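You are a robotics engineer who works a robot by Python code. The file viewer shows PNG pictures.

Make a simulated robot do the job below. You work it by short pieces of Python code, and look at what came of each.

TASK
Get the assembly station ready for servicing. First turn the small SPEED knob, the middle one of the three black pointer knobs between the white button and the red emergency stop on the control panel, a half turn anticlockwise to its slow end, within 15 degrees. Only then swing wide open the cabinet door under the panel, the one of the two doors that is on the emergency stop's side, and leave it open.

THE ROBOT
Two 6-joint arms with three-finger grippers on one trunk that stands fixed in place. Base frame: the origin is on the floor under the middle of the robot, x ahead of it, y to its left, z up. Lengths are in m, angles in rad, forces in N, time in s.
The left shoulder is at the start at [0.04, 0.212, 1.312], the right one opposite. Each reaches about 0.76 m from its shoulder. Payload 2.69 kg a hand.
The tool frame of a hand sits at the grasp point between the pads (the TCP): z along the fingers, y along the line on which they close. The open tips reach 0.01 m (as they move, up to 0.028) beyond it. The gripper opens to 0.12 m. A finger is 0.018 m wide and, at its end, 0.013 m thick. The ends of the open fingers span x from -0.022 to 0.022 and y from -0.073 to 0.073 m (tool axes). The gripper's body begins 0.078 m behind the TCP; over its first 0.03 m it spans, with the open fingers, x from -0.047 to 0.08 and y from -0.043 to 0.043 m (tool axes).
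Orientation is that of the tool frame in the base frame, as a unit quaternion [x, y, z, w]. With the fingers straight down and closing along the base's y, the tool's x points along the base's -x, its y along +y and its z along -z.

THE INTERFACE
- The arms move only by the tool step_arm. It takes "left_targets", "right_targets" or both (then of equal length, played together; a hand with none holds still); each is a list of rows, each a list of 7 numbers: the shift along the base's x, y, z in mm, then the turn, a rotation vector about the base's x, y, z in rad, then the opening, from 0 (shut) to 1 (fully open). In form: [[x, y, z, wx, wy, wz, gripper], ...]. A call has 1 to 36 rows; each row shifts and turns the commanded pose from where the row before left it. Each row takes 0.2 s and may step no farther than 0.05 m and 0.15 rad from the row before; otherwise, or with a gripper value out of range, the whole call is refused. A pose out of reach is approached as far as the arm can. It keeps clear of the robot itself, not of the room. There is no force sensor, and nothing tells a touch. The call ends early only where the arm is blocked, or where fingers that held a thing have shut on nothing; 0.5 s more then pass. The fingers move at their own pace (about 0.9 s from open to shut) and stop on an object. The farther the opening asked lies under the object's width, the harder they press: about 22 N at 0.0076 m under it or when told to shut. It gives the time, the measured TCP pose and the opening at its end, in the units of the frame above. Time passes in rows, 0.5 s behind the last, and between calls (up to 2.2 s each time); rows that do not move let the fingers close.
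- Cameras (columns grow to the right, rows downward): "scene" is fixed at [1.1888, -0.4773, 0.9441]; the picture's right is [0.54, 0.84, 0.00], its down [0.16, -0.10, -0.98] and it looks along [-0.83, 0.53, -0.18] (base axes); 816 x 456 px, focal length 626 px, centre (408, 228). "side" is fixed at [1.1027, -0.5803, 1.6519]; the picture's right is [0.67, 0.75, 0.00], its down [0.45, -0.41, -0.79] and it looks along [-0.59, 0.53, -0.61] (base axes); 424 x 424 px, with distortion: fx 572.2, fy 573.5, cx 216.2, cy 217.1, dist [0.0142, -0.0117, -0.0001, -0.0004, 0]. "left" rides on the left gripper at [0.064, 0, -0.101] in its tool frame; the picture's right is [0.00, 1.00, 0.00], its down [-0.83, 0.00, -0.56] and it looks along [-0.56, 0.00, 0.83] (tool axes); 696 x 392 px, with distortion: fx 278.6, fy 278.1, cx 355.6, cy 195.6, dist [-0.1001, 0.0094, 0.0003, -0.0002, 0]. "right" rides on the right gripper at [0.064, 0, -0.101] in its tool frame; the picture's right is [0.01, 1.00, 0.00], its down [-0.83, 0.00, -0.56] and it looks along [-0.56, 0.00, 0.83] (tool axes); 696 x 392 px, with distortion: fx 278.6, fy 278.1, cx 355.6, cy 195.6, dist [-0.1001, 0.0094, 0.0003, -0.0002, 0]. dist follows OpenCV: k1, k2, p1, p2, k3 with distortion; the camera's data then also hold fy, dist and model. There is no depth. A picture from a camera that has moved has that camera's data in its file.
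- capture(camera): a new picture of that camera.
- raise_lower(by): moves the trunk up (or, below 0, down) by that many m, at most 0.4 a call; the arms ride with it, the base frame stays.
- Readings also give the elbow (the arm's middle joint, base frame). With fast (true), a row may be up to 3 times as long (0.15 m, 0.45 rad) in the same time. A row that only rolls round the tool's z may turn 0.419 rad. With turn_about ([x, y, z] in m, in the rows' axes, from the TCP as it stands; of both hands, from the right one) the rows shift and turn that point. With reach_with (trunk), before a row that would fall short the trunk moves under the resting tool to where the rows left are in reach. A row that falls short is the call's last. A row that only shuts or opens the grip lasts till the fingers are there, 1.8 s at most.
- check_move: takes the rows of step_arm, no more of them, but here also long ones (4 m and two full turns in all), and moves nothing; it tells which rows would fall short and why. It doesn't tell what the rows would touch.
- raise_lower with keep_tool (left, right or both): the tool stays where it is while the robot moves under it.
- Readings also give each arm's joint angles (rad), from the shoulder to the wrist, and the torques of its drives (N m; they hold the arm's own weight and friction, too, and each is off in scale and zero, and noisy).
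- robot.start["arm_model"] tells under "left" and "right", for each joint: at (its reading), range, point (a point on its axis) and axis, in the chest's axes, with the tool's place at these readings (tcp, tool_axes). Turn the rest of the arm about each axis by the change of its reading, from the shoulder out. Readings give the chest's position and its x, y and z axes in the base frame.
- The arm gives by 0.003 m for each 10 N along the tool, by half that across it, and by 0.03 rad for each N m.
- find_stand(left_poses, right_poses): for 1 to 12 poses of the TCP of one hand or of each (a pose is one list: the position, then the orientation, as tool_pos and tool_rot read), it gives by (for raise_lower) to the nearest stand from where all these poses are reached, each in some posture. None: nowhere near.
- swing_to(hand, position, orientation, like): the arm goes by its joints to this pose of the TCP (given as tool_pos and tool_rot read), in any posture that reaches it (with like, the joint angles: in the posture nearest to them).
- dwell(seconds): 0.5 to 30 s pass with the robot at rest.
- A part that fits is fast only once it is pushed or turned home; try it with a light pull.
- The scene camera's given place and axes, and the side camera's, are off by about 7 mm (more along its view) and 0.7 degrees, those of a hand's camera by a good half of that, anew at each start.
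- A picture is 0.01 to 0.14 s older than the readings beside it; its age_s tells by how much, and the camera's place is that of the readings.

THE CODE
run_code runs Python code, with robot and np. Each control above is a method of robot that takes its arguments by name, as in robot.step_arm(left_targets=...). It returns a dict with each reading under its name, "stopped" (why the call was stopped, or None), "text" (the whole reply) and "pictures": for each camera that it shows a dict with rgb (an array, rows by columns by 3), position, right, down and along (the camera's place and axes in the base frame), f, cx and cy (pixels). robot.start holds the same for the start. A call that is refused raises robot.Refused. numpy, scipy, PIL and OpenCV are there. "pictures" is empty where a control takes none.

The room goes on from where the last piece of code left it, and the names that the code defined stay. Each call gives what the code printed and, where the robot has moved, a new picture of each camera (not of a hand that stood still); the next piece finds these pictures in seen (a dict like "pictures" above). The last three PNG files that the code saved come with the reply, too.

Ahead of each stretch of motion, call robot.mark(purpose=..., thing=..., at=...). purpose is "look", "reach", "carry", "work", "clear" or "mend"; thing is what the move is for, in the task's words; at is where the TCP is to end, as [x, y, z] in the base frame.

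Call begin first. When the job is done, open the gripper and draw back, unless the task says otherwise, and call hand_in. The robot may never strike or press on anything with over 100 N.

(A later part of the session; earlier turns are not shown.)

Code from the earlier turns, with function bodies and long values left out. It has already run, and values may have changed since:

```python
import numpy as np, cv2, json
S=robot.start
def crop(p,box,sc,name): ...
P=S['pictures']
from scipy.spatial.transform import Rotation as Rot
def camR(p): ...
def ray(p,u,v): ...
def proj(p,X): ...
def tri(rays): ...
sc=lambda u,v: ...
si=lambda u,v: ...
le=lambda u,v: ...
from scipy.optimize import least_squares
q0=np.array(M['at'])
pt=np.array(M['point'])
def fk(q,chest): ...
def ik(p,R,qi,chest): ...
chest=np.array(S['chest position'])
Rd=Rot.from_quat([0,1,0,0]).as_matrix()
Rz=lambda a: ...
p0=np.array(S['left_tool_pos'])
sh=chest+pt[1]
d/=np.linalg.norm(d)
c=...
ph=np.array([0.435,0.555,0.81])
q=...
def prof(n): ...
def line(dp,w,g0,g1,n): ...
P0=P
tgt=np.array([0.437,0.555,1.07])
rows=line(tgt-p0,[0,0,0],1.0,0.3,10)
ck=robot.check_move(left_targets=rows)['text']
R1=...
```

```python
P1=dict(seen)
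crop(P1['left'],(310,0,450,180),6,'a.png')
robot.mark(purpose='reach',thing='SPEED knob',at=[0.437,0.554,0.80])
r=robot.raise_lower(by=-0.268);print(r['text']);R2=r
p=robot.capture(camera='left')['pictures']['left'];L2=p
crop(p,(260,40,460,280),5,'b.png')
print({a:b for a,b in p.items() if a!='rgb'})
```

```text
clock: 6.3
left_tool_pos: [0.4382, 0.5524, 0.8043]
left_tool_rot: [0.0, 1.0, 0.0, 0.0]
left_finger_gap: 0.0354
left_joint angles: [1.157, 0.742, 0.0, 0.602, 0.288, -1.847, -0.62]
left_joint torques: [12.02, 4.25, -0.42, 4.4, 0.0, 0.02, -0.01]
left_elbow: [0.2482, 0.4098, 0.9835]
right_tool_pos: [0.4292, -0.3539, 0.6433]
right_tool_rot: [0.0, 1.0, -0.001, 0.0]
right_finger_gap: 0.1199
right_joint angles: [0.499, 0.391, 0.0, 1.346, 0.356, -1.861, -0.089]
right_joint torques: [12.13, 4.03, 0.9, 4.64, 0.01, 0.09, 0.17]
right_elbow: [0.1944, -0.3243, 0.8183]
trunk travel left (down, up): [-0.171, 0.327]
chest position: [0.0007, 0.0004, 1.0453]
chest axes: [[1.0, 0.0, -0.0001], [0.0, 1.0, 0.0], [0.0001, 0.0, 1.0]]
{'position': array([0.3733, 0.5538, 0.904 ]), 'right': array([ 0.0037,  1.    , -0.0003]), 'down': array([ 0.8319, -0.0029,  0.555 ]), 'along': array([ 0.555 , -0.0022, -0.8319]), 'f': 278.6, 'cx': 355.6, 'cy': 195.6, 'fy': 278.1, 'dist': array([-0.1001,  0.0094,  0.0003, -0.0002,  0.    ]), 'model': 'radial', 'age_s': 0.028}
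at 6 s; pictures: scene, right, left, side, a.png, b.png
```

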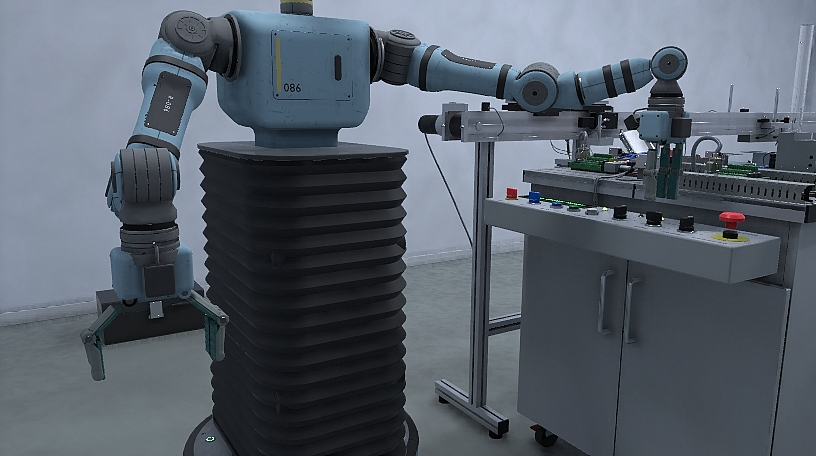

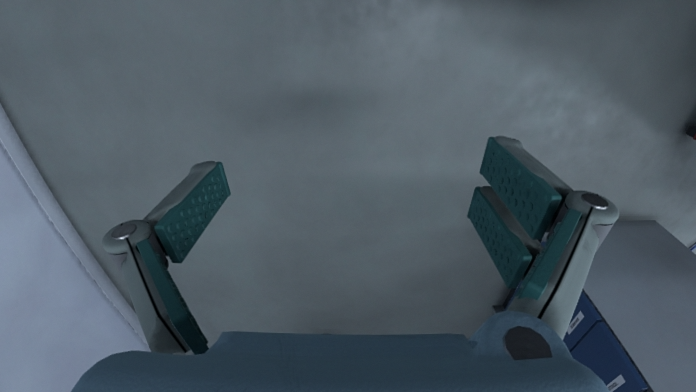

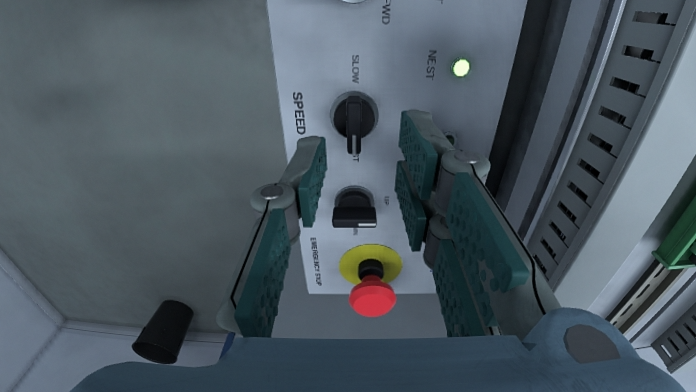

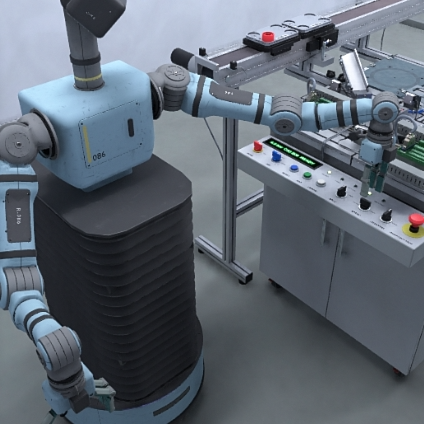

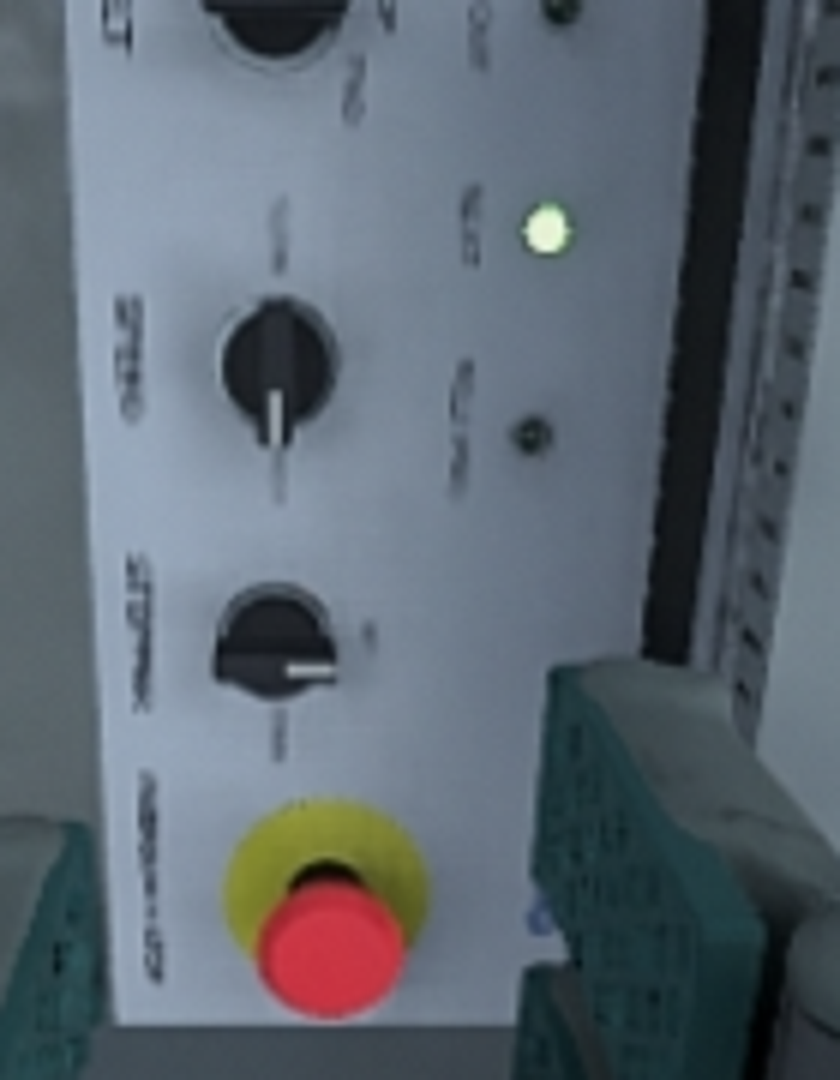

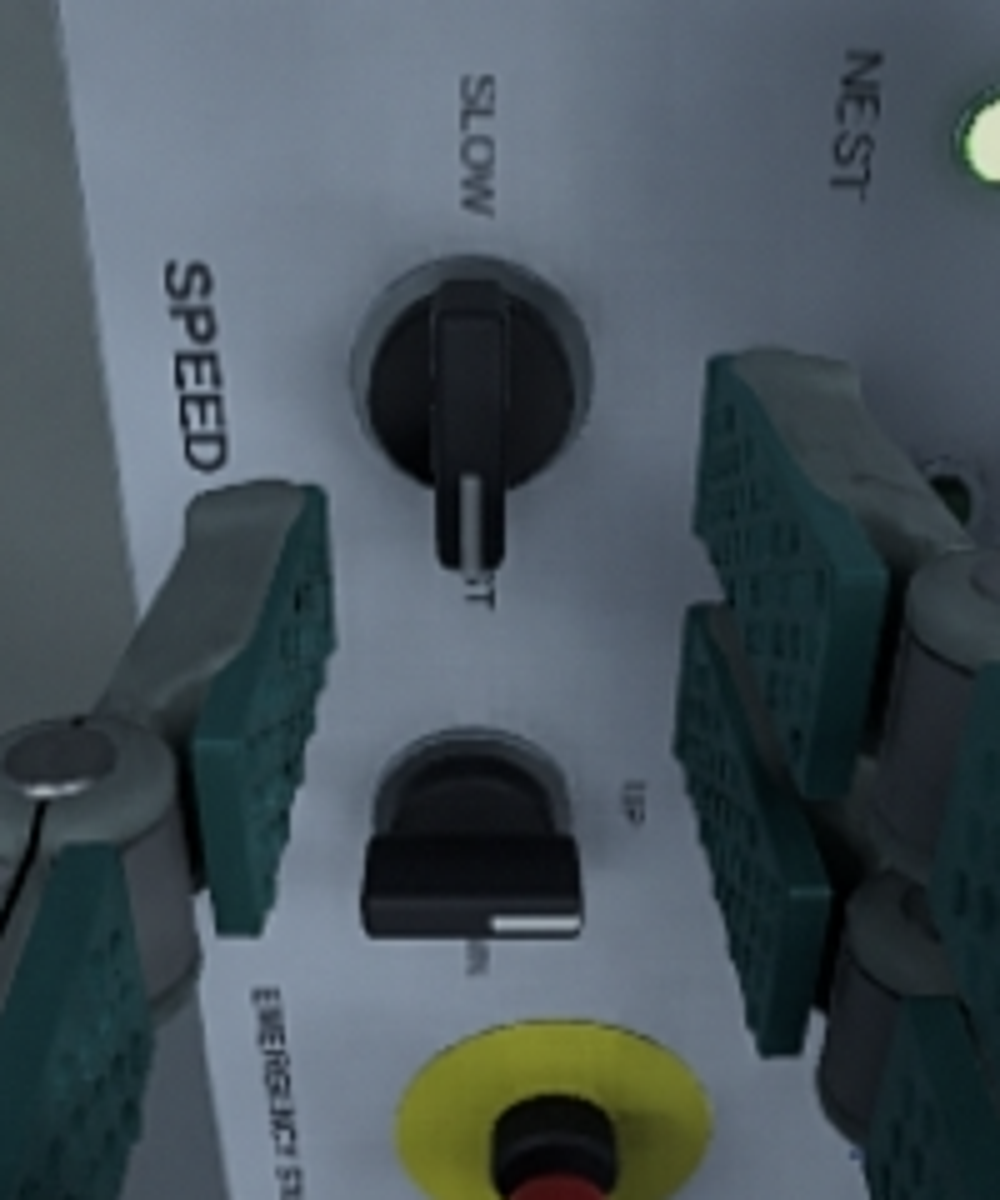

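```python
P2=dict(seen)
def tool(r): return np.array(r['left_tool_pos']),Rot.from_quat(r['left_tool_rot']).as_matrix()
for nm,pp,rr in (('0',P0['left'],S),('1',P1['left'],R1),('2',L2,R2),('2s',P2['left'],R2)):
    t,R=tool(rr);print(nm,R.T@(pp['position']-t),(R.T@camR(pp)).T.ravel())
c=robot.capture(camera='left');print(c['text'])
crop(P2['scene'],(600,120,790,260),7,'a.png')
crop(P2['side'],(320,140,424,250),10,'b.png')
crop(P2['left'],(280,40,500,330),4,'c.png')
```

```text
0 [ 0.065  -0.0007 -0.1019] [-0.0045  1.     -0.0022 -0.8309 -0.005  -0.5565 -0.5565 -0.0007  0.8309]
1 [ 0.065   0.0008 -0.1003] [-0.0037  1.     -0.0011 -0.8306 -0.0036 -0.5569 -0.5569 -0.0011  0.8306]
2 [ 0.0649  0.0014 -0.0997] [-0.0037  1.      0.0003 -0.8319 -0.0029 -0.555  -0.555  -0.0022  0.8319]
2s [ 0.0649  0.0014 -0.0997] [-0.0037  1.      0.0003 -0.8319 -0.0029 -0.555  -0.555  -0.0022  0.8319]
taken
at 6 s; pictures: a.png, b.png, c.png
```

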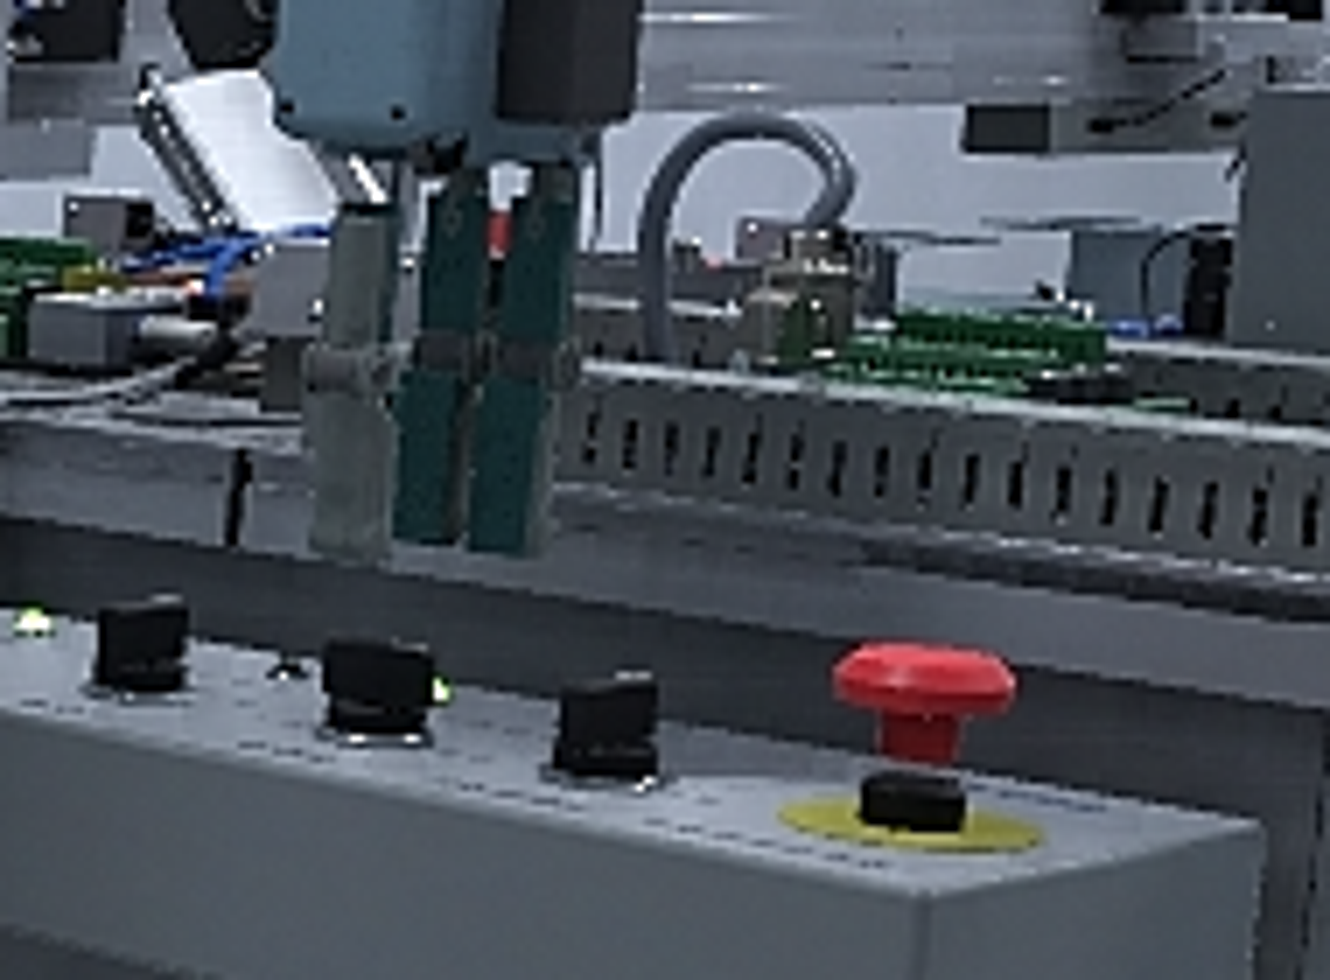

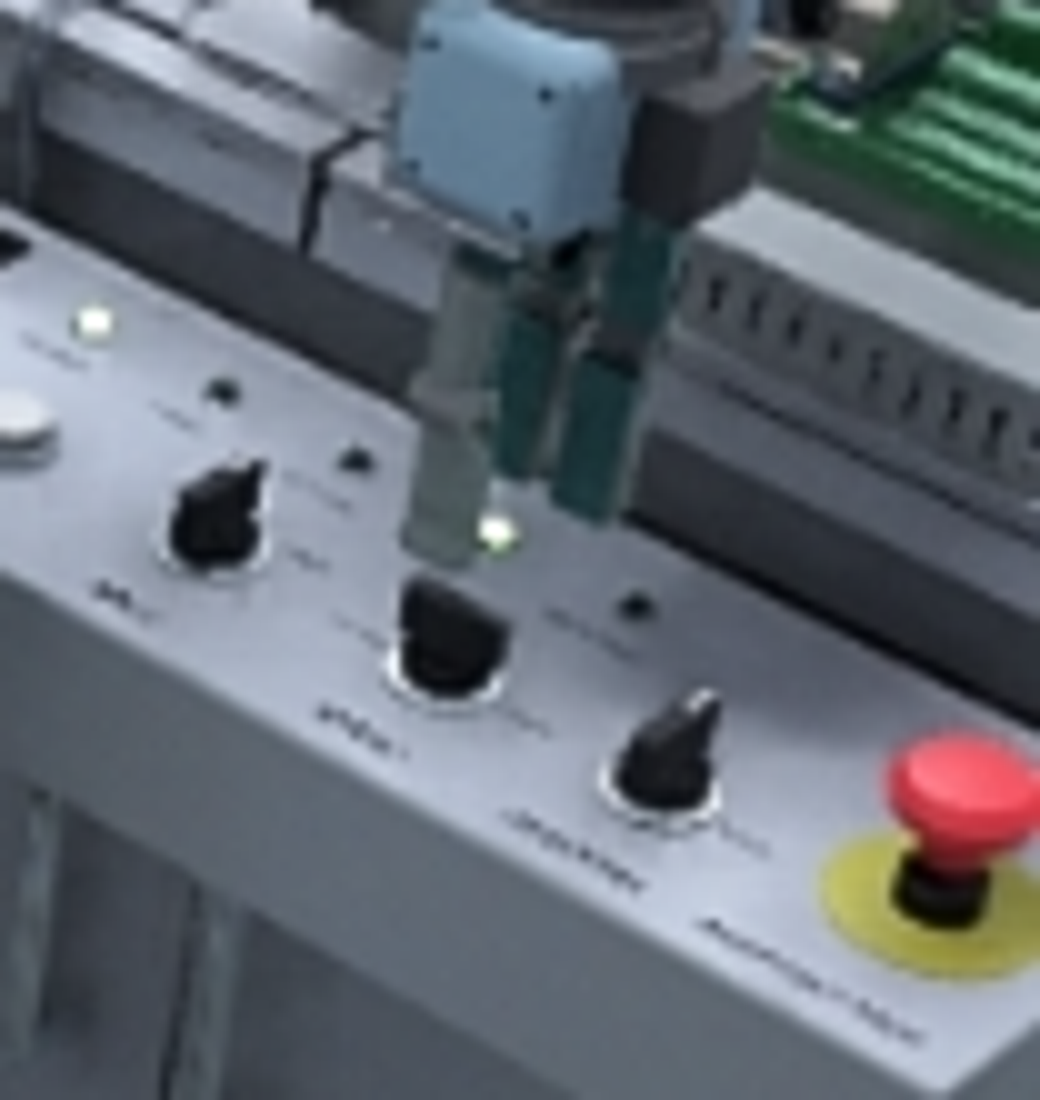

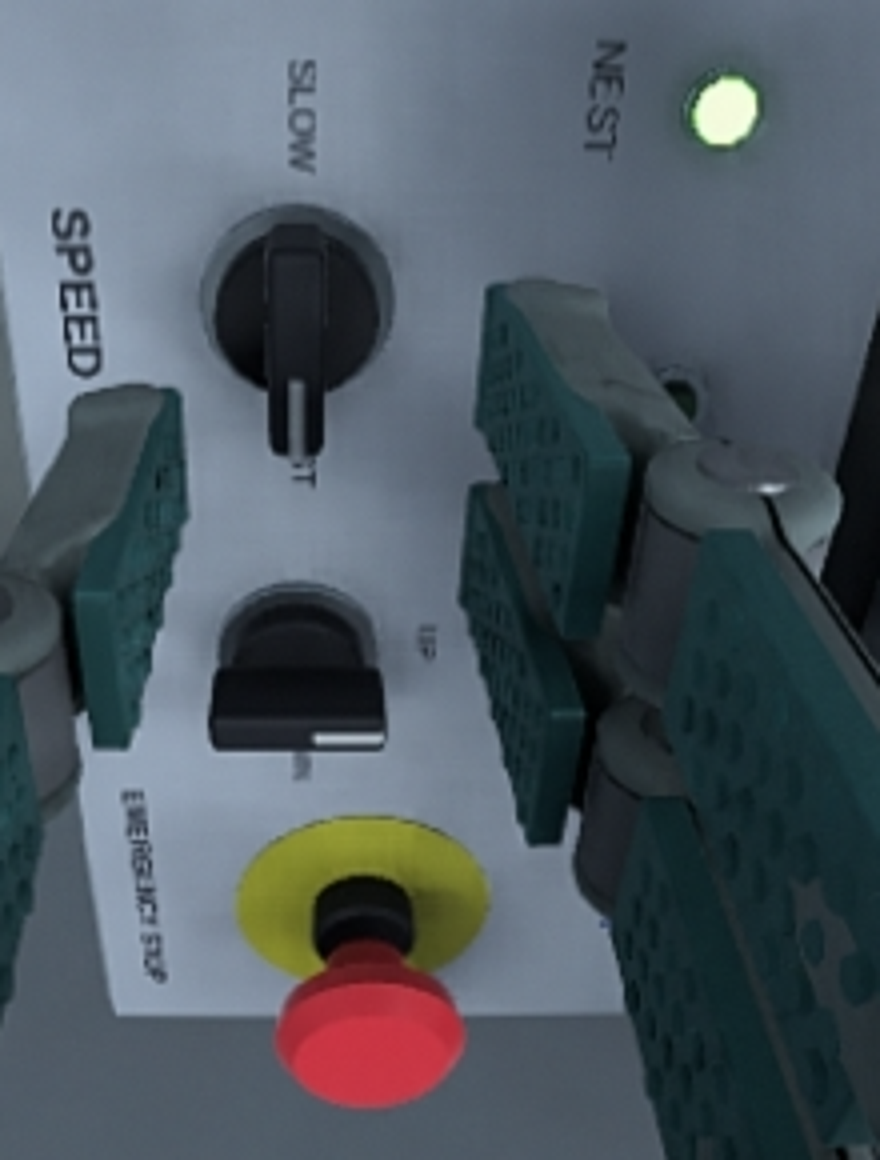

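```python
def C(name,x0,y0,s): return lambda u,v,sg=0.6:(name,x0+u/s,y0+v/s,sg)
sc=C('scene',480,150,4);si=C('side',224,110,5);l0=C('L0',220,160,6);l0f=C('L0',0,0,1)
l1=C('L1',310,0,6);l2=C('L2',280,40,4);l2b=C('L2',260,40,5);sc2=C('scene',600,120,7);si2=C('side',320,140,10)
sc3=C('scene',480,0,4);si3=C('side',240,0,6);scf=C('scene',0,0,1);sif=C('side',0,0,1)
views={'L0':(P0['left'],S),'L1':(P1['left'],R1),'L2':(L2,R2)}
obs={
'white':[sc(449,238),si(485,359),l0(408,187)],
'green':[sc(376,229),si(417,323),l0f(280,146,1)],
'blue':[sc(306,215),si(351,287),l0f(273,93,1)],
'led1':[sc(499,235),si(527,311),l0(763,56)],
'led2':[si(591,345),l0(768,274)],
'led3':[sc(645,262),si(657,380),l0(771,459)],
'led4':[si(727,415),l0(775,618),l1(547,229),l2(725,111)],
'led5':[si(798,453),l0(777,750),l1(532,436)],
'estopbase':[sc2(912,824),si2(940,903),l0(612,1020,1),l1(327,892),l2(363,903,1)],
'estoptop':[sc2(926,654),si2(966,778),l1(331,957),l2(371,1060,1)],
'k2base':[sc2(375,735),si2(446,665),l0(505,700),l1(278,360,1),l2(297,300,1)],
'k3base':[sc2(606,777),si2(661,785),l0(535,872),l1(276,636,1),l2(297,650,1)],
'k2tip':[sc2(428,650,1),si2(503,622,1),l0(492,830),l1(275,448),l2(296,459)],
'k2tail':[sc2(331,640,1),si2(412,582,1),l1(278,300),l2(297,251)],
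'k2mark':[l0(493,803),l1(275,391),l2(296,380)],
'k3tip':[sc2(645,676,1),si2(708,693,1),l0(583,967),l1(336,671),l2(384,738)],
'k3mark':[l0(529,967),l1(286,670),l2(313,738)],
'pct':[sc2(925,893),si(947,697),l1(117,1024),l2(117,1015)],
'pcb':[sc(1000,535),si(930,787)],
'plt':[sc(22,197),si(72,205)],
'dlb':[sc(150,1045),si(178,800)],
'hRbot':[sc(588,768,1),si(576,730,1)],
'hLbot':[sc(482,728,1),si(490,675,1)],
'split top':[sc(619,138),si(641,232)],
'split bot':[sc(614,192),si(633,277)],
'tlt':[sc(175,82),si(205,22)],
'redpart':[sc3(202,369),si3(169,205)],
'redpart2':[sc3(774,603),si3(846,592)],
}
# tool-fixed points: (view whose tool pose holds, x, side, 'tip'/'top', observation)
g=0.0177
tobs=[('L2',.009,-g,0,l2b(325,487,1.5)),('L2',-.009,-g,0,l2b(337,648,1.5)),('L2',.009,-g,1,l2b(243,738,1.5)),('L2',-.009,-g,1,l2b(262,936,1.5)),
('L2',.022,g,0,l2b(708,358,1.5)),('L2',.004,g,0,l2b(695,533,1.5)),('L2',.022,g,1,l2b(838,572,1.5)),('L2',.004,g,1,l2b(805,796,1.5)),
('L2',-.004,g,0,l2b(686,607,1.5)),('L2',-.022,g,0,l2b(673,750,1.5)),('L2',-.004,g,1,l2b(788,890,1.5)),('L2',-.022,g,1,l2b(760,1055,1.5)),
('L2',.022,g,0,sc2(393,540)),('L2',-.004,g,0,sc2(468,550)),('L2',-.004,g,1,sc2(479,376)),('L2',-.004,g,0,si2(550,503)),('L2',-.004,g,1,si2(582,351)),
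]
names=list(obs)
def getp(n): return P0[n] if n in('scene','side') else views[n][0]
# nominal mount
m_t=np.mean([tool(r)[1].T@(p['position']-tool(r)[0]) for p,r in views.values()],0)
m_R=Rot.from_matrix([tool(r)[1].T@camR(p) for p,r in views.values()]).mean().as_matrix()
def mk(p,pos,R):
    d=dict(p);d['position']=pos;d['right'],d['down'],d['along']=R.T;return d
def rv(w): return Rot.from_rotvec(w).as_matrix()
def toolavg(p,r):
    t,R=tool(r);Rc=camR(p)@m_R.T
    Ra=Rot.from_matrix([R,Rc]).mean().as_matrix()
    return 0.5*(t+p['position']-Ra@m_t),Ra
def unpack(x):
    cams={};tools={}
    for i,n in enumerate(('scene','side')):
        cams[n]=mk(P0[n],P0[n]['position']+x[6*i:6*i+3],rv(x[6*i+3:6*i+6])@camR(P0[n]))
    mt=m_t+x[12:15];mR=rv(x[15:18])@m_R
    k=20
    for n,(p,r) in views.items():
        t,R=toolavg(p,r);t=t+x[k:k+3];R=rv(x[k+3:k+6])@R;k+=6
        tools[n]=(t,R);cams[n]=mk(p,t+R@mt,R@mR)
    return cams,tools,x[18:20],x[k:].reshape(-1,3),(mt,mR)
def res(x):
    cams,tools,zz,X,_=unpack(x);o=[]
    o+=list(x[0:3]/.007)+list(x[3:6]/.009)+list(x[6:9]/.007)+list(x[9:12]/.009)+list(x[12:15]/.004)+list(x[15:18]/.006)
    o+=[(zz[0]-0.027)/.002]
    for j in range(len(views)): o+=list(x[20+6*j:23+6*j]/.0007)+list(x[23+6*j:26+6*j]/.001)
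    for n,Xi in zip(names,X):
        for c,u,v,sg in obs[n]: o+=list((proj(cams[c],Xi)[0]-[u,v])/sg)
    for vn,a,b,zi,(c,u,v,sg) in tobs:
        t,R=tools[vn];o+=list((proj(cams[c],t+R@[a,b,zz[zi]])[0]-[u,v])/sg)
    return np.array(o)
def ba():
    global names,cams,tools,zz,X,mount,sol
    names=list(obs)
    X0=[tri([ray(getp(c),u,v) for c,u,v,_ in obs[n]])[0] for n in names]
    x0=np.r_[np.zeros(18),0.027,-0.013,np.zeros(6*len(views)),np.ravel(X0)]
    sol=least_squares(res,x0,loss='soft_l1',x_scale=0.005)
    cams,tools,zz,X,mount=unpack(sol.x)
    print('rms',np.sqrt(np.mean(sol.fun**2)),'max',np.abs(sol.fun).max());print(sol.x[:20])
    X=dict(zip(names,X))
ba()
for n in names: print(n,X[n])
for n in tools: print(n,tools[n][0])
```

```text
rms 0.6960460104463122 max 4.460654058746286
[-0.0025  0.0028 -0.0002  0.0019 -0.0057  0.0136  0.0003 -0.0023  0.0028 -0.0022  0.0041  0.0019 -0.0048 -0.0039  0.0003  0.003  -0.002  -0.0006
  0.0271 -0.0197]
white [0.2821 0.5486 0.7343]
green [0.23   0.5478 0.7325]
blue [0.1777 0.5485 0.7329]
led1 [0.2593 0.6135 0.7274]
led2 [0.3074 0.6135 0.7266]
led3 [0.3552 0.6132 0.7267]
led4 [0.4038 0.613  0.7266]
led5 [0.4515 0.6128 0.7261]
estopbase [0.5784 0.5631 0.7245]
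estoptop [0.5779 0.5628 0.7671]
k2base [0.434  0.5485 0.7259]
k3base [0.5037 0.5483 0.7258]
k2tip [0.4504 0.5481 0.7512]
k2tail [0.4193 0.5486 0.7502]
k2mark [0.4376 0.5484 0.7521]
k3tip [0.5045 0.5634 0.7519]
k3mark [0.5037 0.5508 0.7529]
pct [0.6214 0.4999 0.7237]
pcb [0.622  0.5024 0.662 ]
plt [-0.0147  0.5005  0.7228]
dlb [-0.0358  0.6537  0.1069]
hRbot [0.3349 0.6235 0.4413]
hLbot [0.2623 0.6228 0.4416]
split top [0.3013 0.6545 0.7833]
split bot [0.3024 0.6522 0.7542]
tlt [-0.0501  0.6539  0.7834]
redpart [-0.1636  0.7709  0.9885]
redpart2 [0.2002 0.9209 0.8415]
L0 [0.1783 0.6268 0.887 ]
L1 [0.4375 0.5531 1.0702]
L2 [0.4378 0.5532 0.8036]
at 6 s; pictures: none, as the robot has not moved
```

```python
kn=np.array([0.4343,0.5484,0.7665])
d=kn-tools['L2'][0]
rows=[[d[0]*500,d[1]*500,d[2]*200,0,0,0,0.3],[d[0]*500,d[1]*500,d[2]*330,0,0,0,0.28],[0,0,d[2]*300,0,0,0,0.25],[0,0,d[2]*170,0,0,0,0.22]]
ck=robot.check_move(left_targets=rows+[[0,0,0,0,0,3.2,0]])['text'];print(ck)
if ck.startswith('every'):
    robot.mark(purpose='reach',thing='SPEED knob',at=list(kn))
    r=robot.step_arm(left_targets=rows);print(r['text']);R3=r
    L3=robot.capture(camera='left')['pictures']['left'];crop(L3,(280,80,450,260),6,'a.png')
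    crop(robot.capture(camera='scene')['pictures']['scene'],(600,150,720,250),10,'b.png')
```

```text
every row is in reach
clock: 7.6
left_tool_pos: [0.4351, 0.5486, 0.7644]
left_tool_rot: [0.001, 1.0, 0.0, -0.001]
left_finger_gap: 0.0265
left_joint angles: [1.033, 0.738, 0.0, 0.651, 0.358, -1.794, -0.583]
left_joint torques: [11.16, 5.07, -0.46, 4.89, 0.07, 0.02, 0.03]
left_elbow: [0.2398, 0.4088, 0.9547]
right_tool_pos: [0.4288, -0.3542, 0.6427]
right_tool_rot: [0.0, 1.0, -0.001, 0.0]
right_finger_gap: 0.1199
right_joint angles: [0.499, 0.391, 0.0, 1.344, 0.356, -1.859, -0.091]
right_joint torques: [12.75, 4.49, 0.81, 4.72, 0.04, 0.01, 0.17]
right_elbow: [0.1956, -0.323, 0.8196]
left joints allow a turn about the tool's z of: [2.443, -3.491]
trunk travel left (down, up): [-0.171, 0.327]
chest position: [0.0008, 0.0005, 1.0453]
chest axes: [[1.0, 0.0, -0.0002], [0.0, 1.0, -0.0001], [0.0002, 0.0001, 1.0]]
at 8 s; pictures: scene, left, side, a.png, b.png
```

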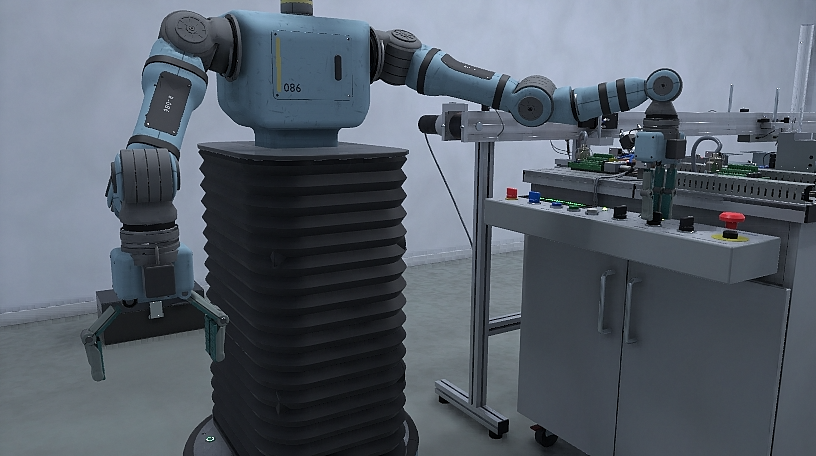

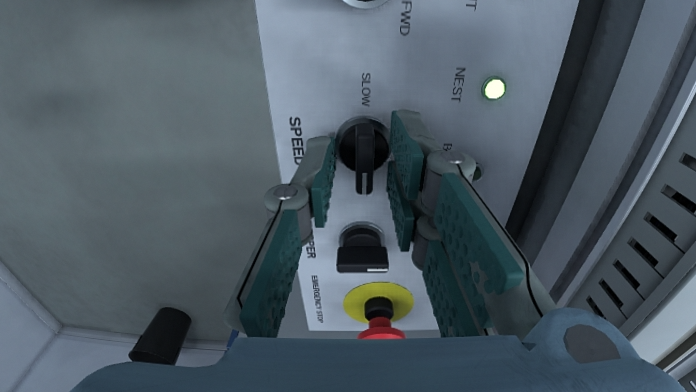

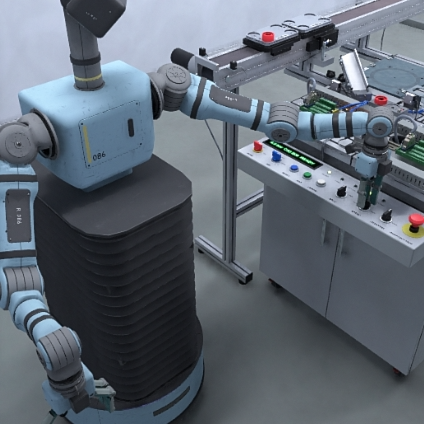

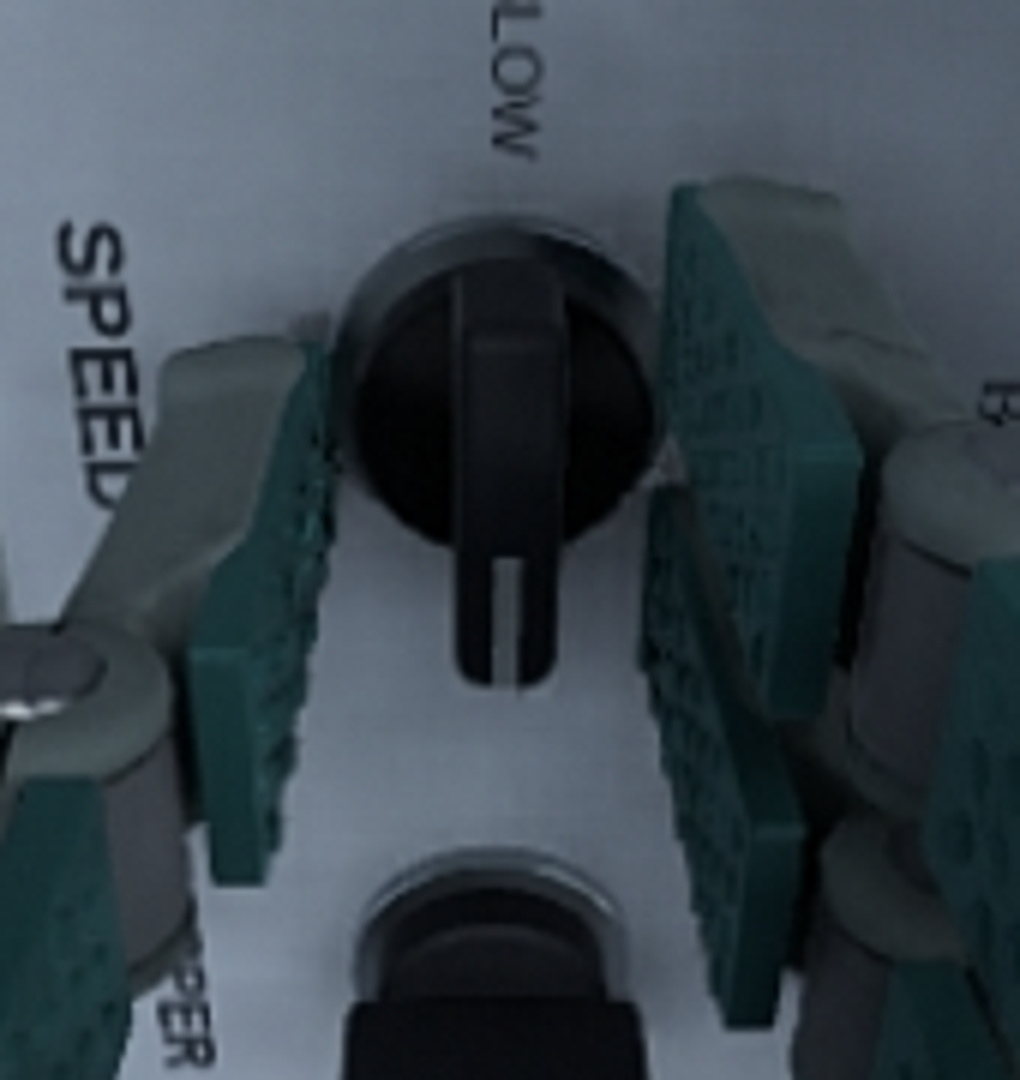

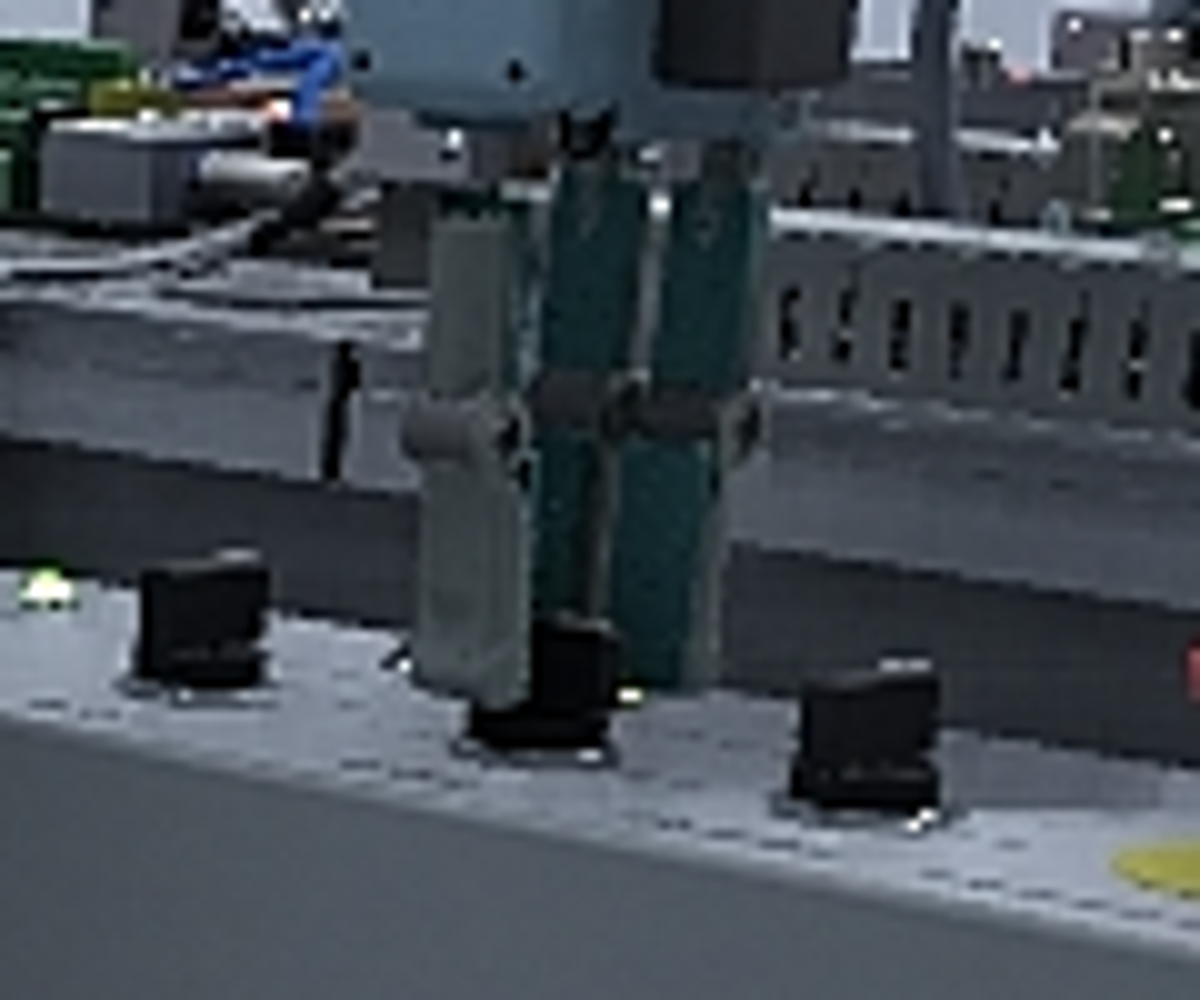

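```python
robot.mark(purpose='work',thing='SPEED knob',at=list(kn))
r=robot.step_arm(left_targets=[[0,0,0,0,0,0,0.0]]);print(r['left_finger_gap'],r['left_tool_pos'],r['left_joint torques'],r['stopped'])
if 0.003<r['left_finger_gap']<0.011:
    rows=line([0,0,0],[0,0,np.pi],0,0,15)
    r=robot.step_arm(left_targets=rows);print(r['text']);R4=r
    L4=robot.capture(camera='left')['pictures']['left'];crop(L4,(280,60,450,260),6,'a.png')
```

```text
0.0086 [0.4349, 0.5501, 0.7649] [11.64, 4.9, -0.49, 4.8, 0.48, -0.36, 0.0] None
clock: 11.6
left_tool_pos: [0.4353, 0.5503, 0.7648]
left_tool_rot: [1.0, 0.001, 0.001, -0.003]
left_finger_gap: 0.0086
left_joint angles: [1.026, 0.74, 0.0, 0.665, 0.363, -1.794, 2.566]
left_joint torques: [10.21, 4.71, -0.49, 3.28, 0.14, -1.8, 0.03]
left_elbow: [0.2413, 0.4105, 0.9557]
right_tool_pos: [0.4297, -0.3539, 0.642]
right_tool_rot: [0.0, 1.0, -0.002, -0.001]
right_finger_gap: 0.1199
right_joint angles: [0.499, 0.389, 0.0, 1.344, 0.354, -1.859, -0.091]
right_joint torques: [12.55, 5.04, 0.78, 4.8, 0.05, 0.02, 0.18]
right_elbow: [0.1941, -0.3246, 0.822]
left joints allow a turn about the tool's z of: [5.585, -0.349]
trunk travel left (down, up): [-0.171, 0.327]
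chest position: [0.0012, 0.0017, 1.0455]
chest axes: [[1.0, 0.0001, -0.0012], [-0.0001, 1.0, -0.0009], [0.0012, 0.0009, 1.0]]
at 12 s; pictures: scene, left, side, a.png
```

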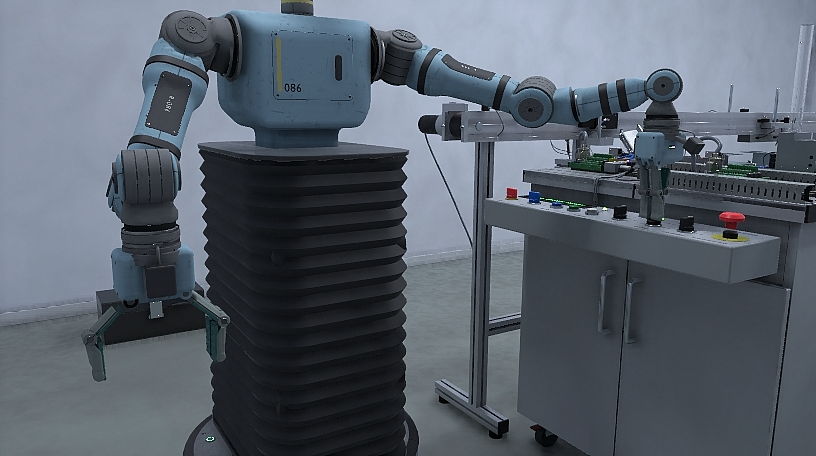

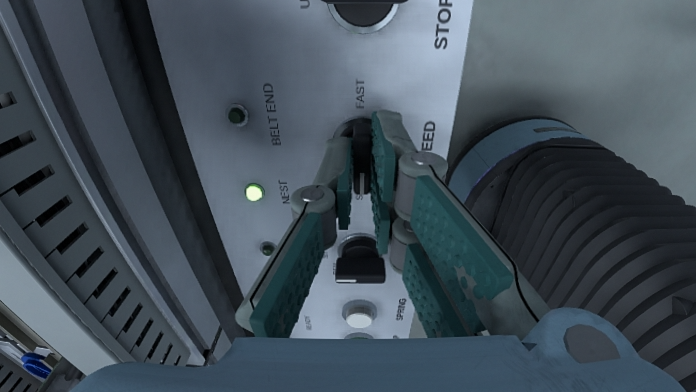

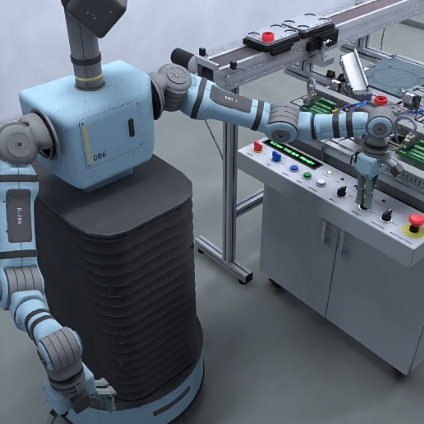

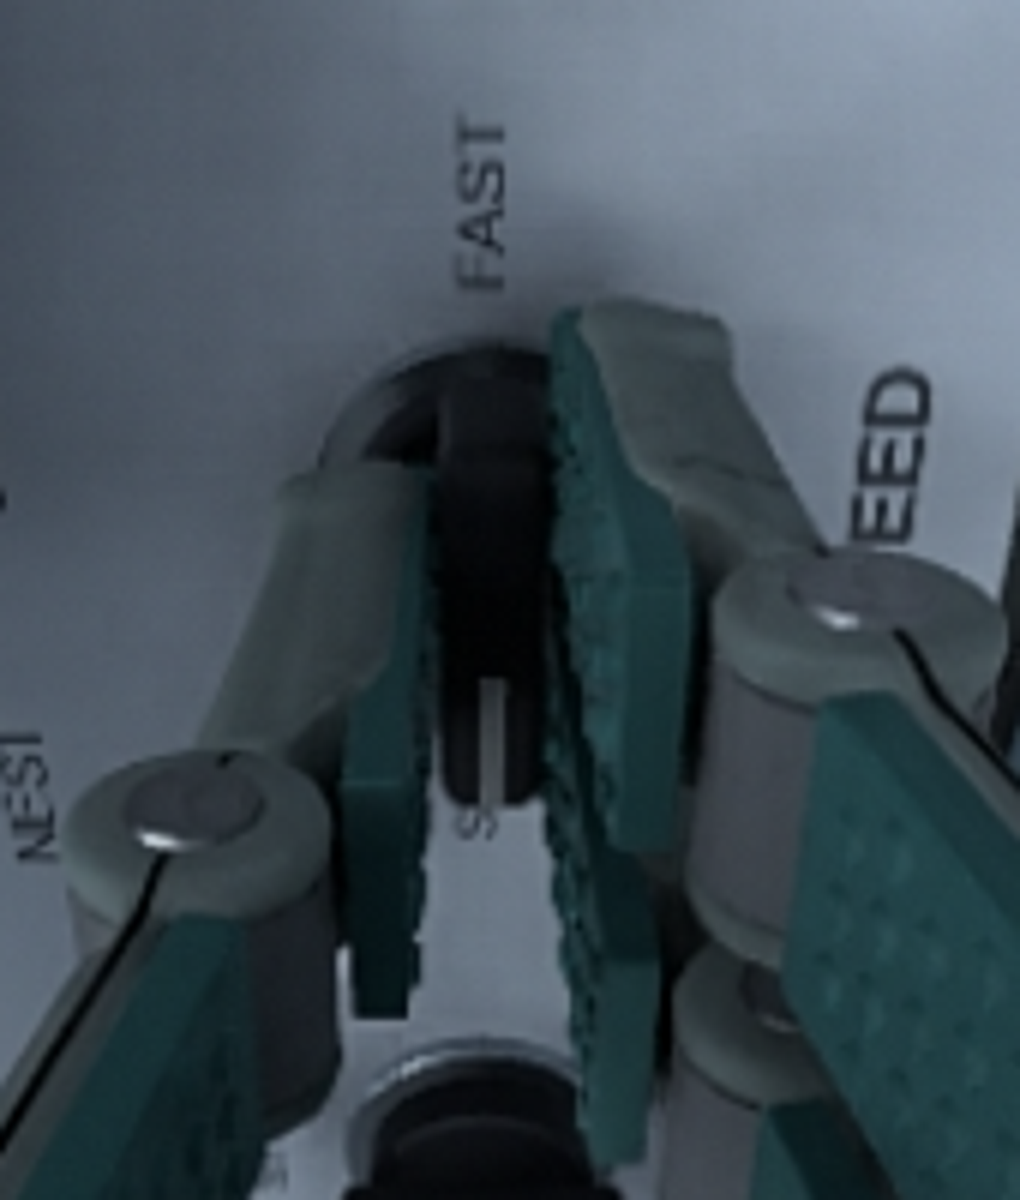

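```python
def avg(cam,n=6):
    ps=[robot.capture(camera=cam)['pictures'][cam] for _ in range(n)]
    p=dict(ps[0]);p['rgb']=np.mean([np.asarray(a['rgb'],float) for a in ps],0);return p
def crope(p,box,s,name,lo=30,hi=150):
    a=np.clip((np.asarray(p['rgb'],float)-lo)/(hi-lo),0,1)*255
    crop({'rgb':a},box,s,name)
As=avg('scene');Ai=avg('side')
crope(As,(580,255,660,360),11,'a.png',30,130)
crope(Ai,(305,205,365,275),15,'b.png',50,150)
crope(As,(736,250,816,456),6,'c.png',20,150)
```

```text
at 12 s; pictures: a.png, b.png, c.png
```

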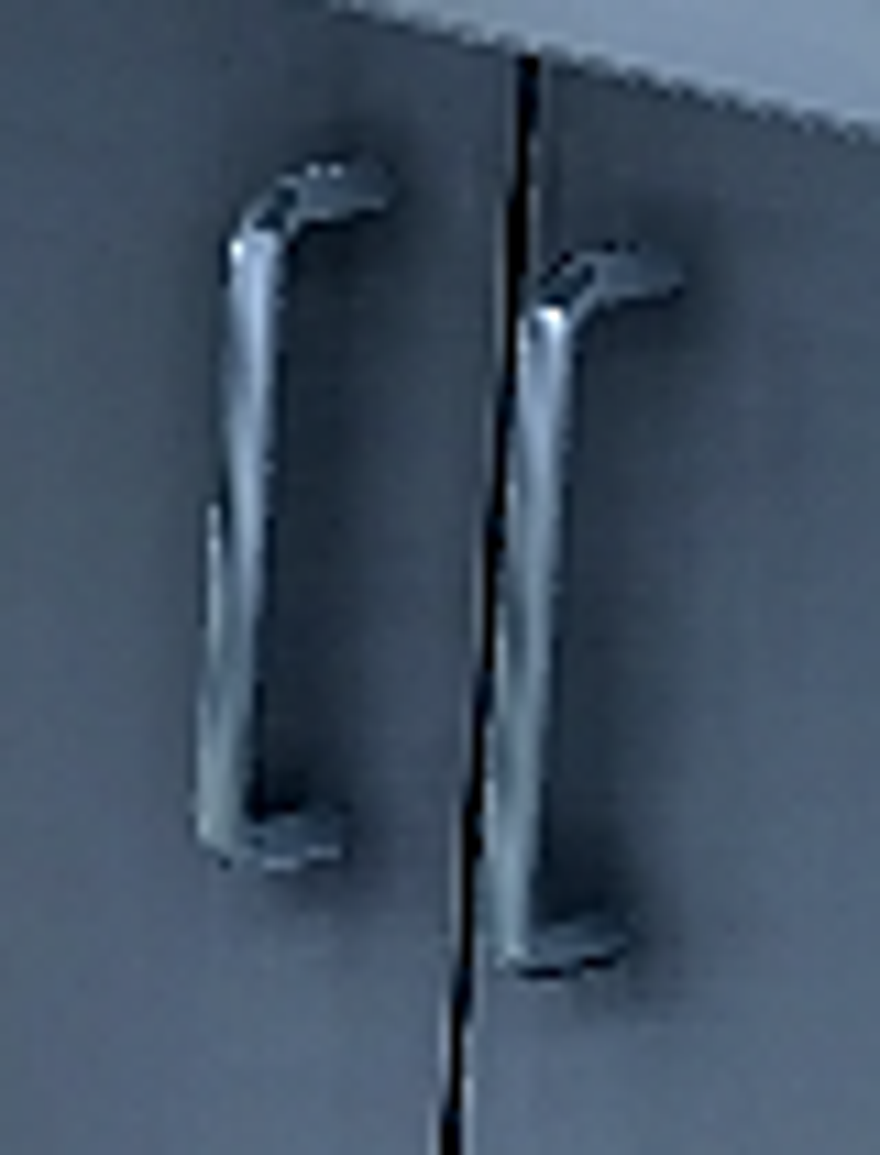

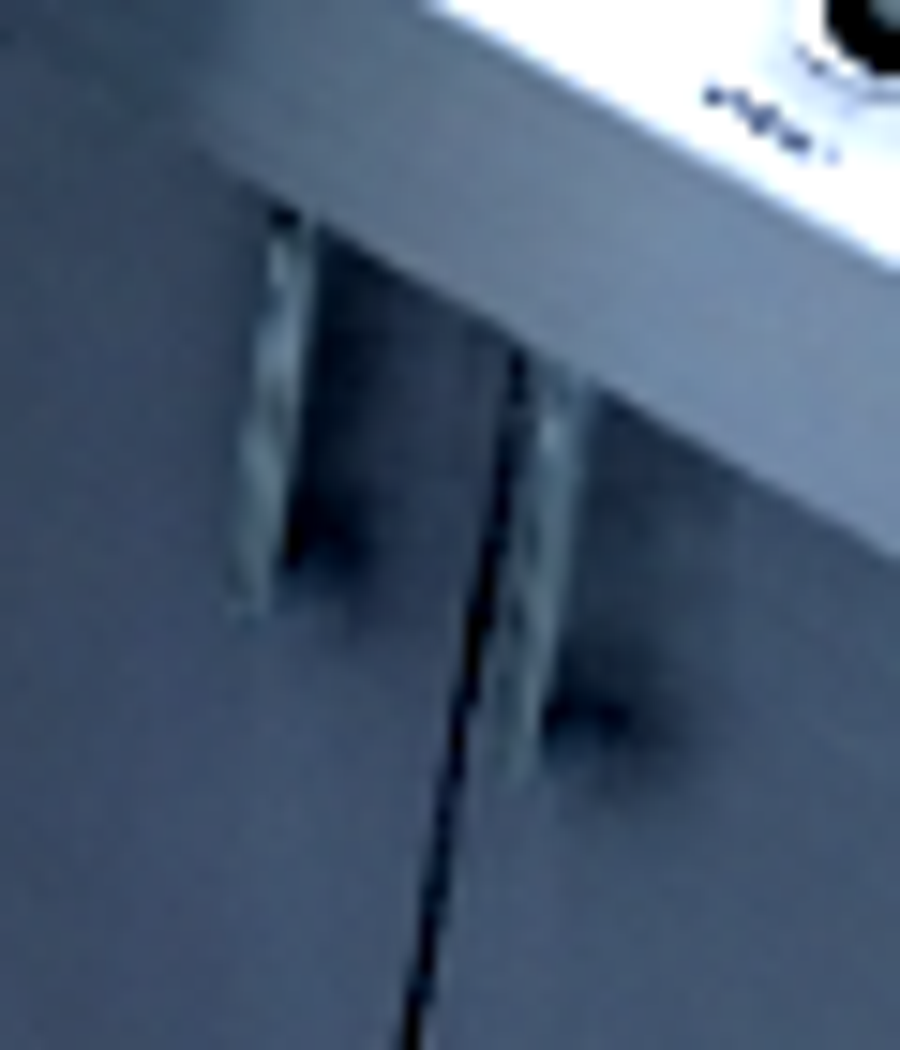

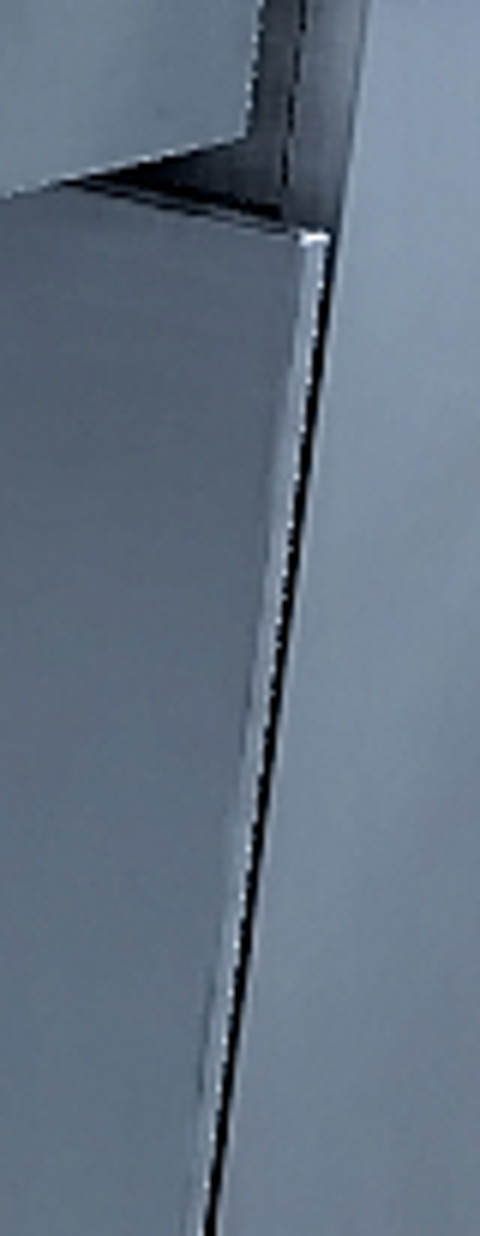

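```python
def onplane(o,axis,val):
    c,u,v,_=o;a,r=ray(cams[c],u,v);return a+r*(val-a[axis])/r[axis]
def vline(os):
    A=[];b=[]
    for c,u,v,_ in os:
        a,r=ray(cams[c],u,v);n=np.array([-r[1],r[0]]);n/=np.linalg.norm(n);A.append(n);b.append(n@a[:2])
    return np.linalg.lstsq(np.array(A),np.array(b),rcond=None)[0]
def T(os): return tri([ray(cams[c],u,v) for c,u,v,_ in os])
sa=C('scene',580,255,11);sb=C('side',305,205,15);scc=C('scene',736,250,6)
print('hR bot',T([sa(510,955),sb(512,775)]),'hL bot',T([sa(218,845),sb(247,610)]),'hL top',T([sa(256,236),sb(290,232)]))
print('split',vline([sa(527,70),sa(450,1140),sb(515,370),sb(411,1040)]))
for yd in (0.650,0.654):
    print('y',yd)
    for n,o in (('split',sa(527,70)),('split',sa(450,1140)),('split',sb(411,1040)),('splitbot',si(508,1035)),('hR top foot',sa(665,270)),('hR bot foot',sa(612,935)),('hL top foot',sa(372,188)),('door tr',scc(300,238)),('door tr back',scc(329,236)),('door r',scc(188,1200)),('door br',si(910,1328)),('dl',sc(150,1045)),('dl',si(178,800))):
        print('  ',n,onplane(o,1,yd))
for n,o in (('hR top',sa(547,315)),('hR bot',sa(510,950)),('hR side',sb(557,420)),('hL top',sa(256,240))):
    print(n,onplane(o,1,0.623))
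```

```text
hR bot (array([0.3382, 0.6172, 0.4442]), [0.2, 0.2]) hL bot (array([0.2655, 0.6166, 0.4443]), [0.3, 0.3]) hL top (array([0.2958, 0.5752, 0.5874]), [2.9, 2.9])
split [0.3036 0.6474]
y 0.65
   split [0.3014 0.65   0.613 ]
   split [0.3017 0.65   0.3851]
   split [0.3025 0.65   0.3221]
   splitbot [0.3029 0.65   0.1132]
   hR top foot [0.3375 0.65   0.58  ]
   hR bot foot [0.3371 0.65   0.4415]
   hL top foot [0.2654 0.65   0.5803]
   door tr [0.6378 0.65   0.6334]
   door tr back [0.6457 0.65   0.636 ]
   door r [0.6396 0.65   0.3268]
   door br [0.6389 0.65   0.1085]
   dl [-0.0324  0.65    0.1095]
   dl [-0.0314  0.65    0.1123]
y 0.654
   split [0.2983 0.654  0.6118]
   split [0.2985 0.654  0.3831]
   split [0.2999 0.654  0.3177]
   splitbot [0.3003 0.654  0.1082]
   hR top foot [0.3345 0.654  0.5788]
   hR bot foot [0.3341 0.654  0.4397]
   hL top foot [0.2621 0.654  0.579 ]
   door tr [0.6359 0.654  0.6323]
   door tr back [0.6438 0.654  0.6349]
   door r [0.6377 0.654  0.3246]
   door br [0.6374 0.654  0.1035]
   dl [-0.0367  0.654   0.1065]
   dl [-0.0351  0.654   0.1073]
hR top [0.3316 0.623  0.5734]
hR bot [0.3339 0.623  0.4427]
hR side [0.3308 0.623  0.5333]
hL top [0.2593 0.623  0.5716]
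at 12 s; pictures: none, as the robot has not moved
```

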